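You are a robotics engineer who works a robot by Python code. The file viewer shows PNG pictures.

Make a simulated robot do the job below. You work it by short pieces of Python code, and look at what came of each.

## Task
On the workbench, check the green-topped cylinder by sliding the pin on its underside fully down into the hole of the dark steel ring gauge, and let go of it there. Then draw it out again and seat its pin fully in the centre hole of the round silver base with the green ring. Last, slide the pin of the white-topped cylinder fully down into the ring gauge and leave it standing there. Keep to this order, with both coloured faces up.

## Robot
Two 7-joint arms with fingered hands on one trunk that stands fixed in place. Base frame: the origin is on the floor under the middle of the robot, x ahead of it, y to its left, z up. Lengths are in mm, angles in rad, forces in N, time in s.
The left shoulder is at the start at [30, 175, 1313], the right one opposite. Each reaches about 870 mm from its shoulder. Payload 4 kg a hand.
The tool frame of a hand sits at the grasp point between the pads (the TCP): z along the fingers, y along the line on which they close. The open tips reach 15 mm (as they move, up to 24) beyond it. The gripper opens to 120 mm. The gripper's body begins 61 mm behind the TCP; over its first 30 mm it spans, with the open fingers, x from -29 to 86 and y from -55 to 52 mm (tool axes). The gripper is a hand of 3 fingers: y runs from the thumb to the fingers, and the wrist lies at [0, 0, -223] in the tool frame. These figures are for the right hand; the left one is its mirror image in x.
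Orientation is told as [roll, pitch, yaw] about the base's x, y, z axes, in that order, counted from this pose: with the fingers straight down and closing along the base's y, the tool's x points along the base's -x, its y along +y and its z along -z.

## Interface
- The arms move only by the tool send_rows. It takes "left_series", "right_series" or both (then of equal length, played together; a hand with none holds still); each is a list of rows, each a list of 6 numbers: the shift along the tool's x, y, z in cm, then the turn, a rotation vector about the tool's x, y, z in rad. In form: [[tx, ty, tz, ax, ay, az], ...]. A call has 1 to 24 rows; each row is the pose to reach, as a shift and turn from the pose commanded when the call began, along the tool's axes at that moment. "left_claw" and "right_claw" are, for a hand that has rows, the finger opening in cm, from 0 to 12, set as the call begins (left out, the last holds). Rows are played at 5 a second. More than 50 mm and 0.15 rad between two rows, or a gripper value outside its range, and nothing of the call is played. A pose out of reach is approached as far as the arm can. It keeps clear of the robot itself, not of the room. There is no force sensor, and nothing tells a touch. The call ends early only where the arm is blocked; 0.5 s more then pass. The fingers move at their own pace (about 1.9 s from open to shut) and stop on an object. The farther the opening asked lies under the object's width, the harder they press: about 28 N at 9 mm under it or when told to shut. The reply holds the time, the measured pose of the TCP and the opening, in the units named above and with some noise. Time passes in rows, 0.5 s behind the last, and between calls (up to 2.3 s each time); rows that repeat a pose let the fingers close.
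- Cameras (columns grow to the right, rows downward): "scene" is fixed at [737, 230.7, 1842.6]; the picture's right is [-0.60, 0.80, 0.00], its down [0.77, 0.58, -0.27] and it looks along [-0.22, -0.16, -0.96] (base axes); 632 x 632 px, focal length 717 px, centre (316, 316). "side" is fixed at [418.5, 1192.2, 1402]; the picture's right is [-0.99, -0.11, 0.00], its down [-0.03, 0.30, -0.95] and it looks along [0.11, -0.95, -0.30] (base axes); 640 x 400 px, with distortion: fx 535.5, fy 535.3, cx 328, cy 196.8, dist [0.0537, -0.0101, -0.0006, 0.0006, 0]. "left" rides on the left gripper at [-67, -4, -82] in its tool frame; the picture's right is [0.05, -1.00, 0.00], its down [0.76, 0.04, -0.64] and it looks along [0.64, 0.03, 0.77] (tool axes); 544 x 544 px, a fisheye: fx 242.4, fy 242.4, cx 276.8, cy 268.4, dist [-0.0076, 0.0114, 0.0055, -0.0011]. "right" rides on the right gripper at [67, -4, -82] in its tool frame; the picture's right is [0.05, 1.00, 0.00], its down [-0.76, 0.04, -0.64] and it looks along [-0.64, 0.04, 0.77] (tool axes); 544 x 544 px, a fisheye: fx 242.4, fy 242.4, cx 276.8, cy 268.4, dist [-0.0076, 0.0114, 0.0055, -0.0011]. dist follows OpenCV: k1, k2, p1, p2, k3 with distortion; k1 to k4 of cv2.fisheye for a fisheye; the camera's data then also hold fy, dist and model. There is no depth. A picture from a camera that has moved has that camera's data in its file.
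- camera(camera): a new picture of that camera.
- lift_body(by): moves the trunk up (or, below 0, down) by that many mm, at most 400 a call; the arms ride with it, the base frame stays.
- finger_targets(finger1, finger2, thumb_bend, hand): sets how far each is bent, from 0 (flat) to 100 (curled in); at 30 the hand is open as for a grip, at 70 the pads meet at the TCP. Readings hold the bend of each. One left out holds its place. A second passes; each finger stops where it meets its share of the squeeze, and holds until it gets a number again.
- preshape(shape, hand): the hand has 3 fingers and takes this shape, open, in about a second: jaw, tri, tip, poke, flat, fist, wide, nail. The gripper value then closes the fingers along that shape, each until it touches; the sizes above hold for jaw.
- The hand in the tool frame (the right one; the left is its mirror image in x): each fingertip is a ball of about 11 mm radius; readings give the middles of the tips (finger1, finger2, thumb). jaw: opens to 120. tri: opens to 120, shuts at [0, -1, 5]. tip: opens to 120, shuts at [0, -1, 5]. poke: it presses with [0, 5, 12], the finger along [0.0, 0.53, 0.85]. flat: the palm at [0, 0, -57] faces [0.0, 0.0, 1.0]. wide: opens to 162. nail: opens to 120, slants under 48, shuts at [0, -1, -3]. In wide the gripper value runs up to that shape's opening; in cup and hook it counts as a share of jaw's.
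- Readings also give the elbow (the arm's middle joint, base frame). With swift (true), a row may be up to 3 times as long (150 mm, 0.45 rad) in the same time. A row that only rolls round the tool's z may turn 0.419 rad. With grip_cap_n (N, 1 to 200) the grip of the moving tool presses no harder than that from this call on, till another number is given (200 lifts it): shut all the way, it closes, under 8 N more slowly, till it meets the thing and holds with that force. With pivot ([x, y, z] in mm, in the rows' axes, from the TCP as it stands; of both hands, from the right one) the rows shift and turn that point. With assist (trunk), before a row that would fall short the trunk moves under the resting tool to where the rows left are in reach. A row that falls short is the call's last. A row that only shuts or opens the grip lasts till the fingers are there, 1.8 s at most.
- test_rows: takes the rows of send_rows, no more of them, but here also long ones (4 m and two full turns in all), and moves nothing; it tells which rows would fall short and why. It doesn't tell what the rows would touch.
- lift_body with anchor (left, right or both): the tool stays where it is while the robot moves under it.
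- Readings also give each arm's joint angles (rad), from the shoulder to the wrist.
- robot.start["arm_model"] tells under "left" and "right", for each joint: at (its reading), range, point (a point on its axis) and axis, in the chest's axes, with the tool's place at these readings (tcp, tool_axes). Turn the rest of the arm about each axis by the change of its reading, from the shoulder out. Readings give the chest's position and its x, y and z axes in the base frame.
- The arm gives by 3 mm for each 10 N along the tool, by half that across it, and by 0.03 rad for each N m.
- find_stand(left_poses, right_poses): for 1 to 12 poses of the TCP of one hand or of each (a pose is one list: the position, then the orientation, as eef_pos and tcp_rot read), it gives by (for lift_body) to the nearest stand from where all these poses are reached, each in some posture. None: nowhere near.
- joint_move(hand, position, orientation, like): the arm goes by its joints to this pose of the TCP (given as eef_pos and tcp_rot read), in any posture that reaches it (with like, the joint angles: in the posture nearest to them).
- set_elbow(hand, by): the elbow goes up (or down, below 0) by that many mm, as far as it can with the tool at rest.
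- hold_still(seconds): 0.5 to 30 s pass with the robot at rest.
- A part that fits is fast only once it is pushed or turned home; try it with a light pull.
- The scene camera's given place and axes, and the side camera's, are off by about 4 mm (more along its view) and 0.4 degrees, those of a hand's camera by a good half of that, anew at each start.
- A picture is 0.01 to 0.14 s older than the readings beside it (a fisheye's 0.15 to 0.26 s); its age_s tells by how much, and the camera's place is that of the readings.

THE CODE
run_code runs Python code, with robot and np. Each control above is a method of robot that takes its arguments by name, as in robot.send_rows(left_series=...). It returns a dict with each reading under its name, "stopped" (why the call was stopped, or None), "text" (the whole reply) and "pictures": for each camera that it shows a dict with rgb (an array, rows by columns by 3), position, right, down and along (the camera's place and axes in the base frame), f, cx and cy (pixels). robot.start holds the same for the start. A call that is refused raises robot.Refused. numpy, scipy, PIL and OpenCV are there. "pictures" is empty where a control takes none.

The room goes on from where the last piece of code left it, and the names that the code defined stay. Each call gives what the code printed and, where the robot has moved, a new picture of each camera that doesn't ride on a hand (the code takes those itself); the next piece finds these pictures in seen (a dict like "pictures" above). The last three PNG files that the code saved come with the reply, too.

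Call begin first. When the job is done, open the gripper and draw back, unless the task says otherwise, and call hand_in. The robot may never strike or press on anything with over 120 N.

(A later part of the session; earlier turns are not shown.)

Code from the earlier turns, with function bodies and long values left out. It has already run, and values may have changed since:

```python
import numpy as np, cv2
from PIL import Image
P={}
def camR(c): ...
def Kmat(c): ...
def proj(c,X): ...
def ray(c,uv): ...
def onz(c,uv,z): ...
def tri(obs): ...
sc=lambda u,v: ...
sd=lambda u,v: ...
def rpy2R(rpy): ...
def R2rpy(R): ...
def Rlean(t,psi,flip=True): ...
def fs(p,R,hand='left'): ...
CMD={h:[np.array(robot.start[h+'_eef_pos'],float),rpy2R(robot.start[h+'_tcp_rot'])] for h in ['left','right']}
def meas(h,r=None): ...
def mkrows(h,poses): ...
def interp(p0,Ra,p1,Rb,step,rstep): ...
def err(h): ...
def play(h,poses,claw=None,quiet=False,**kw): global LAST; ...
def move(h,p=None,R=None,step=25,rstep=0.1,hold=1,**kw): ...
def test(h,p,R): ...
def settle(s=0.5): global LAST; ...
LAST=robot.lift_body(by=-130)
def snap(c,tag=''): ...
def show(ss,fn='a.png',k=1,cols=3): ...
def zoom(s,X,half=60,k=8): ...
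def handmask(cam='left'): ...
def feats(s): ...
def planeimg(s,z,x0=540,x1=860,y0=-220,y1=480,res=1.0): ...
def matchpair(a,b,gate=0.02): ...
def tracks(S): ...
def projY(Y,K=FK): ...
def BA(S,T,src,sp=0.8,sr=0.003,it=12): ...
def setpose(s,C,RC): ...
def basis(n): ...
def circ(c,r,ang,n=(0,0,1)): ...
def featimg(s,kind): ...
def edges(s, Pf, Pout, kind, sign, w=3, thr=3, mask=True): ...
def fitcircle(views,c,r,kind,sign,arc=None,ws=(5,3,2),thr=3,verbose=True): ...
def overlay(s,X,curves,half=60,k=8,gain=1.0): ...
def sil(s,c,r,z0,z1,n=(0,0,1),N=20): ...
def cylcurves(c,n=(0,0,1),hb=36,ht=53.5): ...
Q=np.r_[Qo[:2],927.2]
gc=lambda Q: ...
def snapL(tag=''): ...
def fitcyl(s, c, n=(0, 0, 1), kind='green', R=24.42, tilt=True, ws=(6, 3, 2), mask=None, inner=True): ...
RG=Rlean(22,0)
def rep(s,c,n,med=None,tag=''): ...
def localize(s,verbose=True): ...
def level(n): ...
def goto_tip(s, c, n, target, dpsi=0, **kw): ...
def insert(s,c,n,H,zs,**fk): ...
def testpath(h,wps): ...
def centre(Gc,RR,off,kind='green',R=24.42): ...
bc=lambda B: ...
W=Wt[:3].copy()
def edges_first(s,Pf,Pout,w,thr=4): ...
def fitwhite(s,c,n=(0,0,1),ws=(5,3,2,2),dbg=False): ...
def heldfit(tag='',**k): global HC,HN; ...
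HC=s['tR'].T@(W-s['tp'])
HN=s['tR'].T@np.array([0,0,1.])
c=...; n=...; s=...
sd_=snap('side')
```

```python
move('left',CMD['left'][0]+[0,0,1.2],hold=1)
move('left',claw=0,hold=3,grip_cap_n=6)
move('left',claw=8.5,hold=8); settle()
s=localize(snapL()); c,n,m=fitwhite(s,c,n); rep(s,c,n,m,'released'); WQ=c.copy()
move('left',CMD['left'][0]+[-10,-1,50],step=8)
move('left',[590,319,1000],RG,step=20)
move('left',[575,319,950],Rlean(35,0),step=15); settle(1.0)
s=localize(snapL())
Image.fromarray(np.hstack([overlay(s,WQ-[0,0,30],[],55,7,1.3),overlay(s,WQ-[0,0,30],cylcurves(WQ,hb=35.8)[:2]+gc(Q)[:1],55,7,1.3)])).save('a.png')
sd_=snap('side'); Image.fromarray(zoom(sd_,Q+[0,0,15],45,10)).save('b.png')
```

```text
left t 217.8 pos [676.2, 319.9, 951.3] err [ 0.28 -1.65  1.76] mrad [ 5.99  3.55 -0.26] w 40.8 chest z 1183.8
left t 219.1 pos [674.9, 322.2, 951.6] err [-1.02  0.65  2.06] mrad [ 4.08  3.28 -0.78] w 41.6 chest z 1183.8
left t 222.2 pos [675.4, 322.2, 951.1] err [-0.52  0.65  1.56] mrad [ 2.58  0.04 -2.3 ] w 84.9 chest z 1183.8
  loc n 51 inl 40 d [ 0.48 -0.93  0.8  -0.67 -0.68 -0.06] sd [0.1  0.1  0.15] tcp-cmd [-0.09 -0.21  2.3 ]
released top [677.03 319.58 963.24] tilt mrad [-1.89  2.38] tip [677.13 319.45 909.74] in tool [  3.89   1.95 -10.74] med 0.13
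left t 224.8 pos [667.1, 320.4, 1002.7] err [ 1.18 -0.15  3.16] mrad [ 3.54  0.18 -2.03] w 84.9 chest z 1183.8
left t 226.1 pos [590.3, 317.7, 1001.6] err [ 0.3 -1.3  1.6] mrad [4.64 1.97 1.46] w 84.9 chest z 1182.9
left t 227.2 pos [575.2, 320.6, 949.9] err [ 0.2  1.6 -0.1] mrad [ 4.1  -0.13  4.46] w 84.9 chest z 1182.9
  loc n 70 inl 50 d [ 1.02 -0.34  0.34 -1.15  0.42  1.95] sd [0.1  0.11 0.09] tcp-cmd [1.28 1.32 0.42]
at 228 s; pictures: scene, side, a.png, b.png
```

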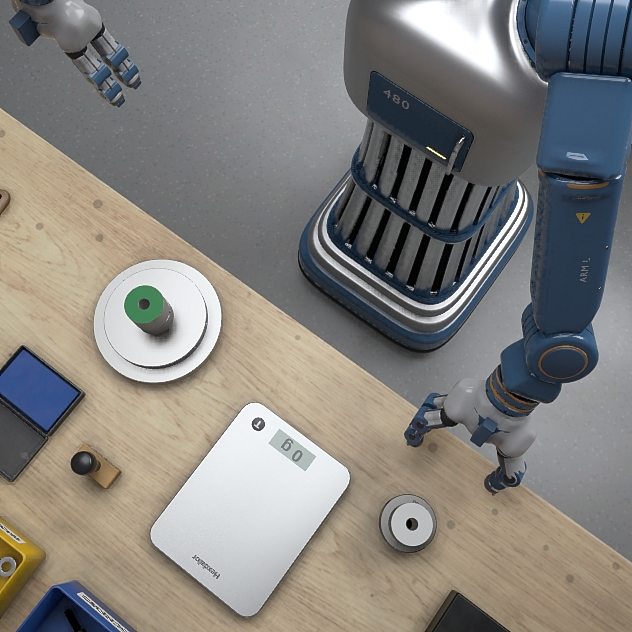

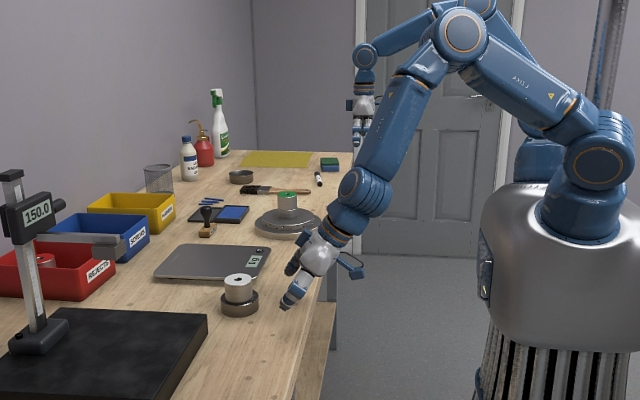

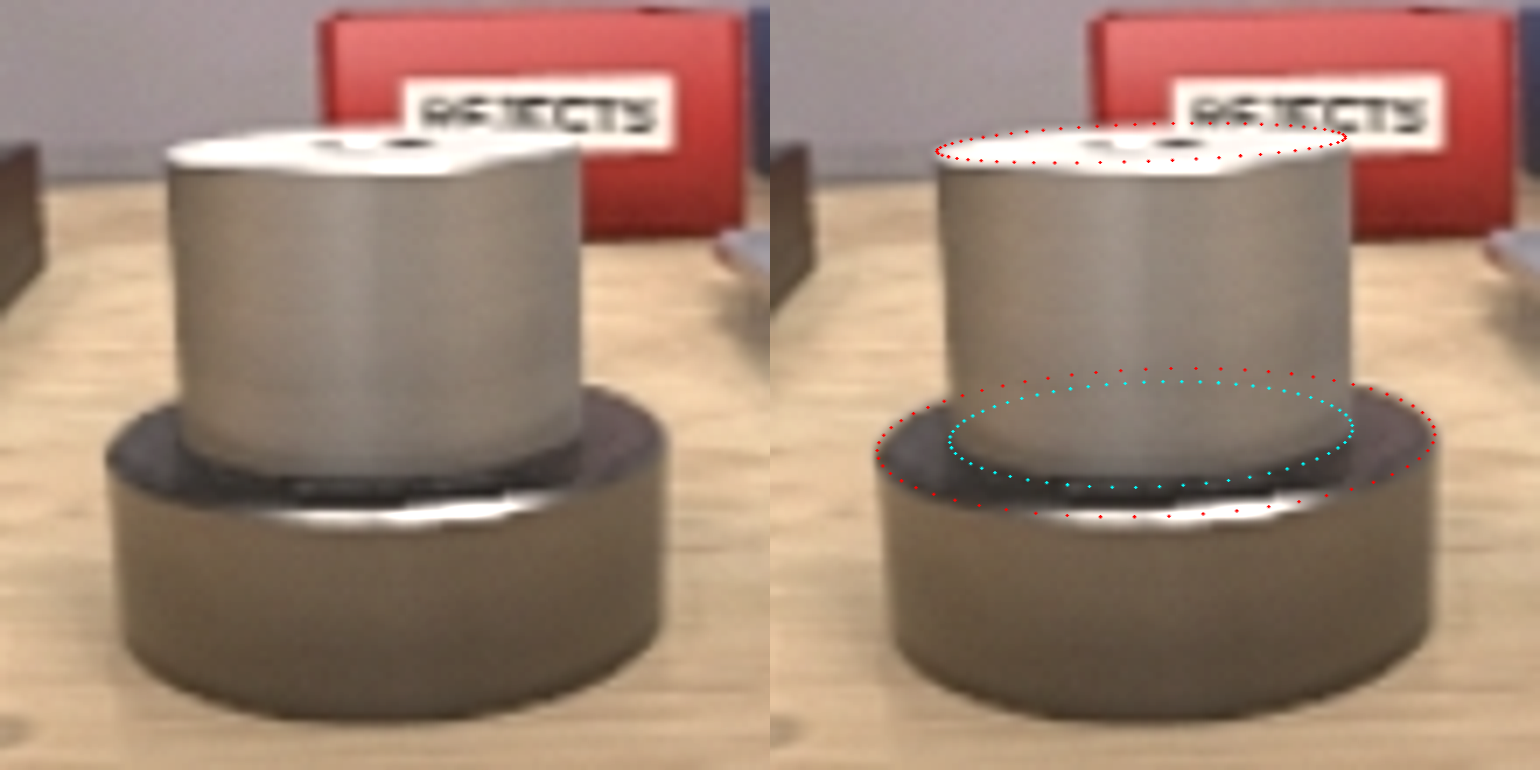

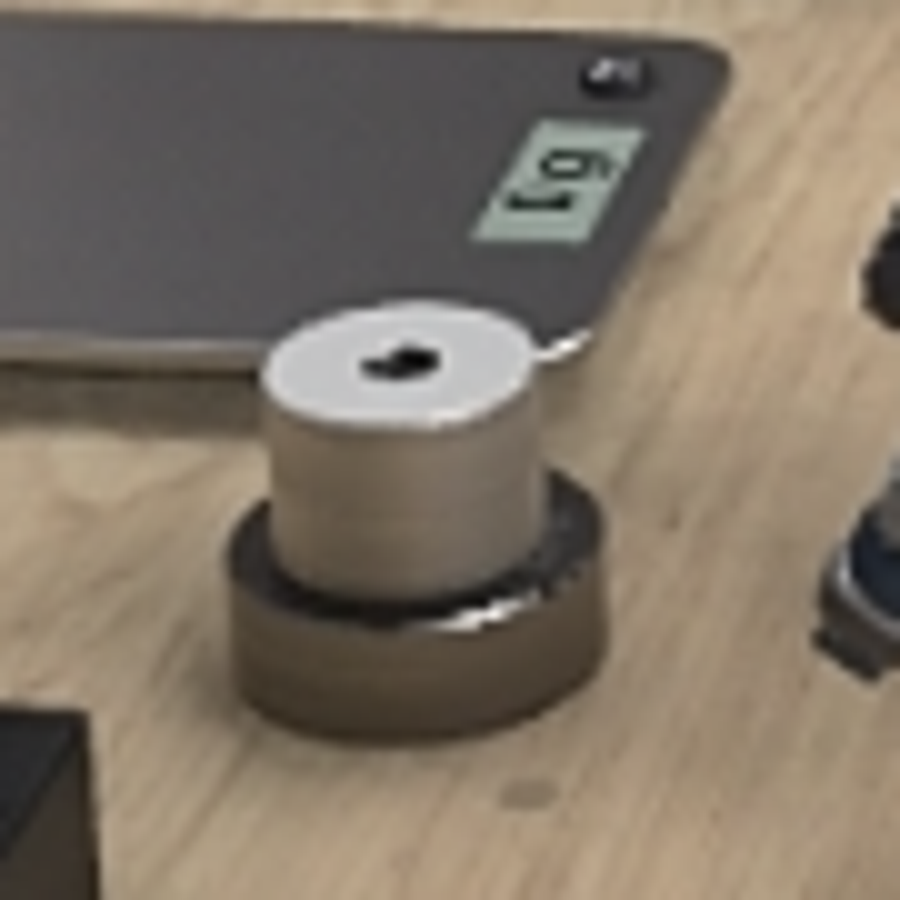

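```python
move('left',[530,320,1020],Rlean(25,0),step=20,hold=0)
move('left',[460,330,1090],Rlean(15,0),step=20,claw=12,grip_cap_n=200); settle(2.0)
a=P['scene']['rgb']; b=snap('scene')['rgb']
d=np.abs(cv2.GaussianBlur(a,(3,3),0).astype(int)-cv2.GaussianBlur(b,(3,3),0).astype(int)).max(2)
Image.fromarray(np.hstack([b,np.dstack([np.clip(d*4,0,255).astype(np.uint8)]*3)])).save('a.png')
sd_=snap('side'); Image.fromarray(sd_['rgb'][180:330,190:350]).resize((960,900),Image.LANCZOS).save('b.png')
```

```text
left t 229.8 pos [529.9, 320.6, 1020.0] err [-0.1  0.6  0. ] mrad [ 0.01 -2.67  5.59] w 84.9 chest z 1182.9
left t 231.4 pos [459.4, 330.3, 1091.6] err [-0.6  0.3  1.6] mrad [ 2.9  -2.2   1.37] w 119.8 chest z 1182.9
at 233 s; pictures: scene, side, a.png, b.png
```

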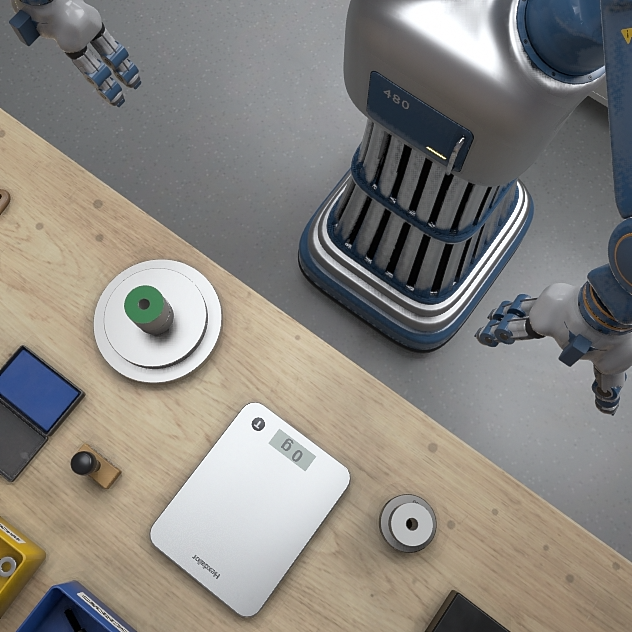

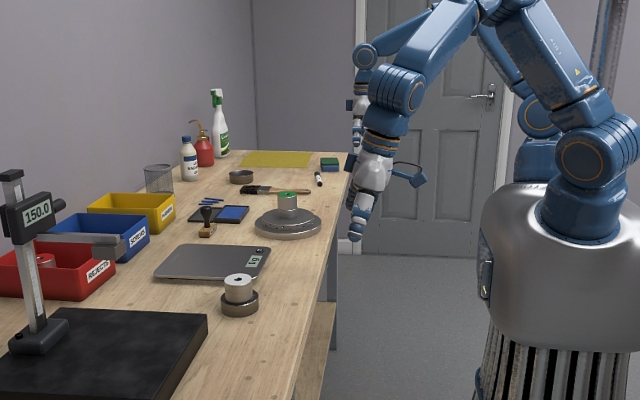

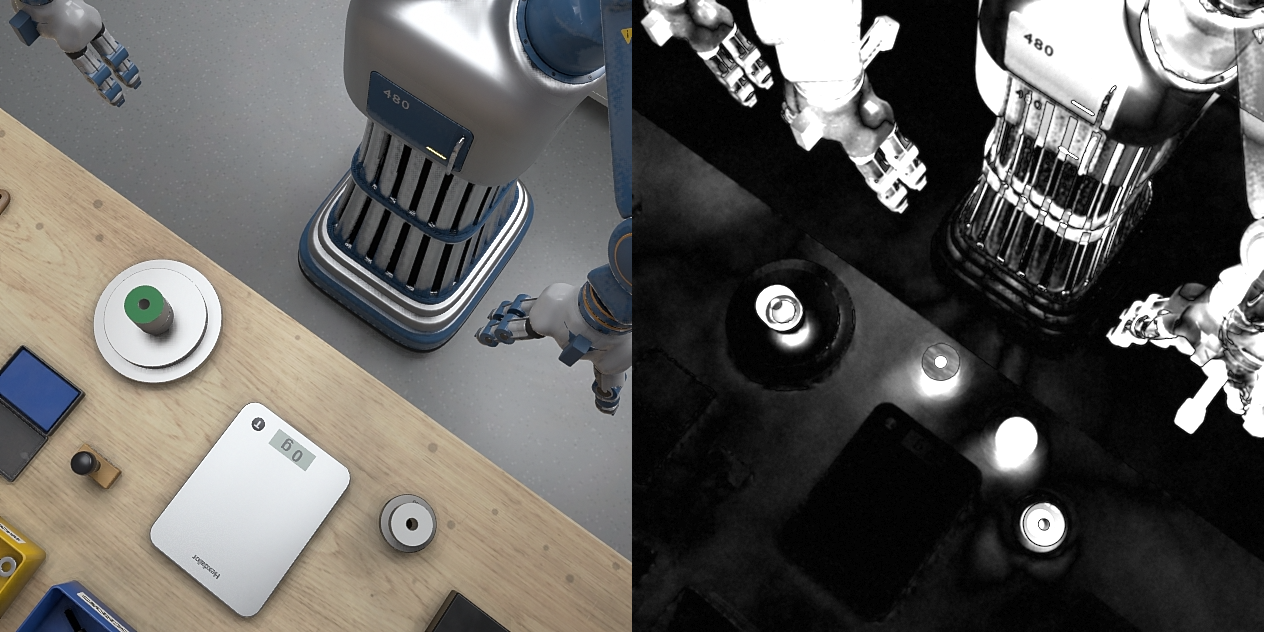

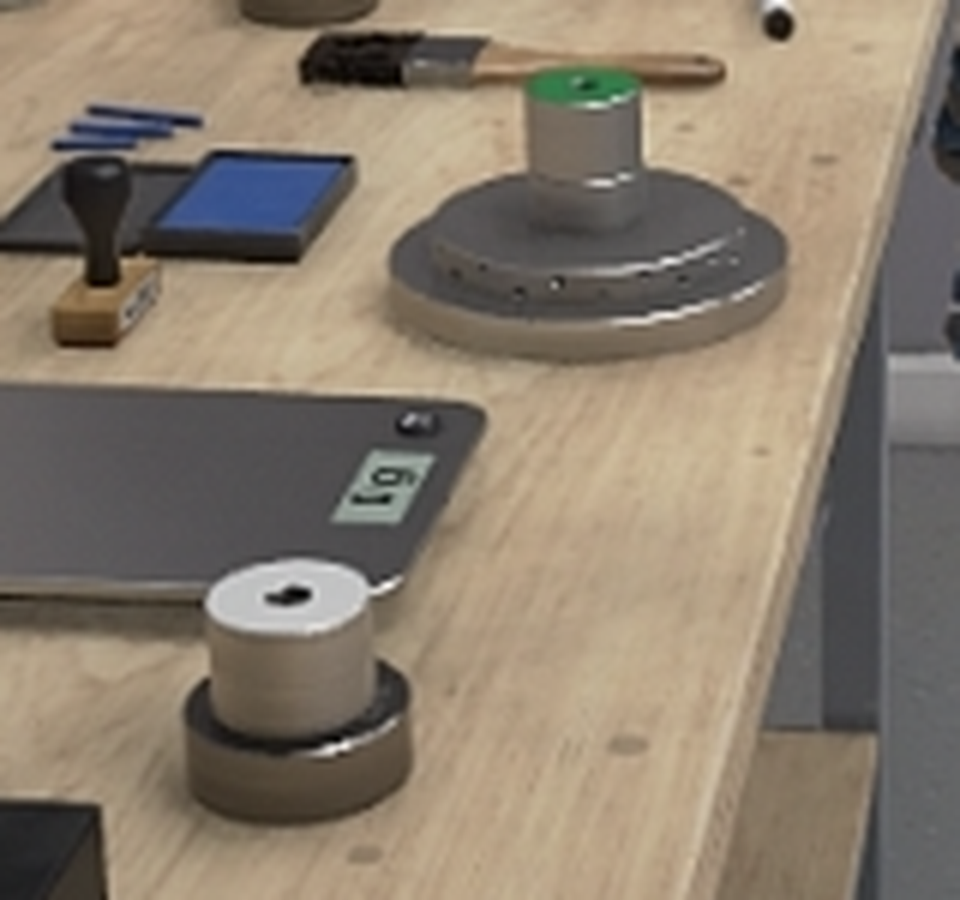

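Request:
hand_in()

```text
Handed in.
```

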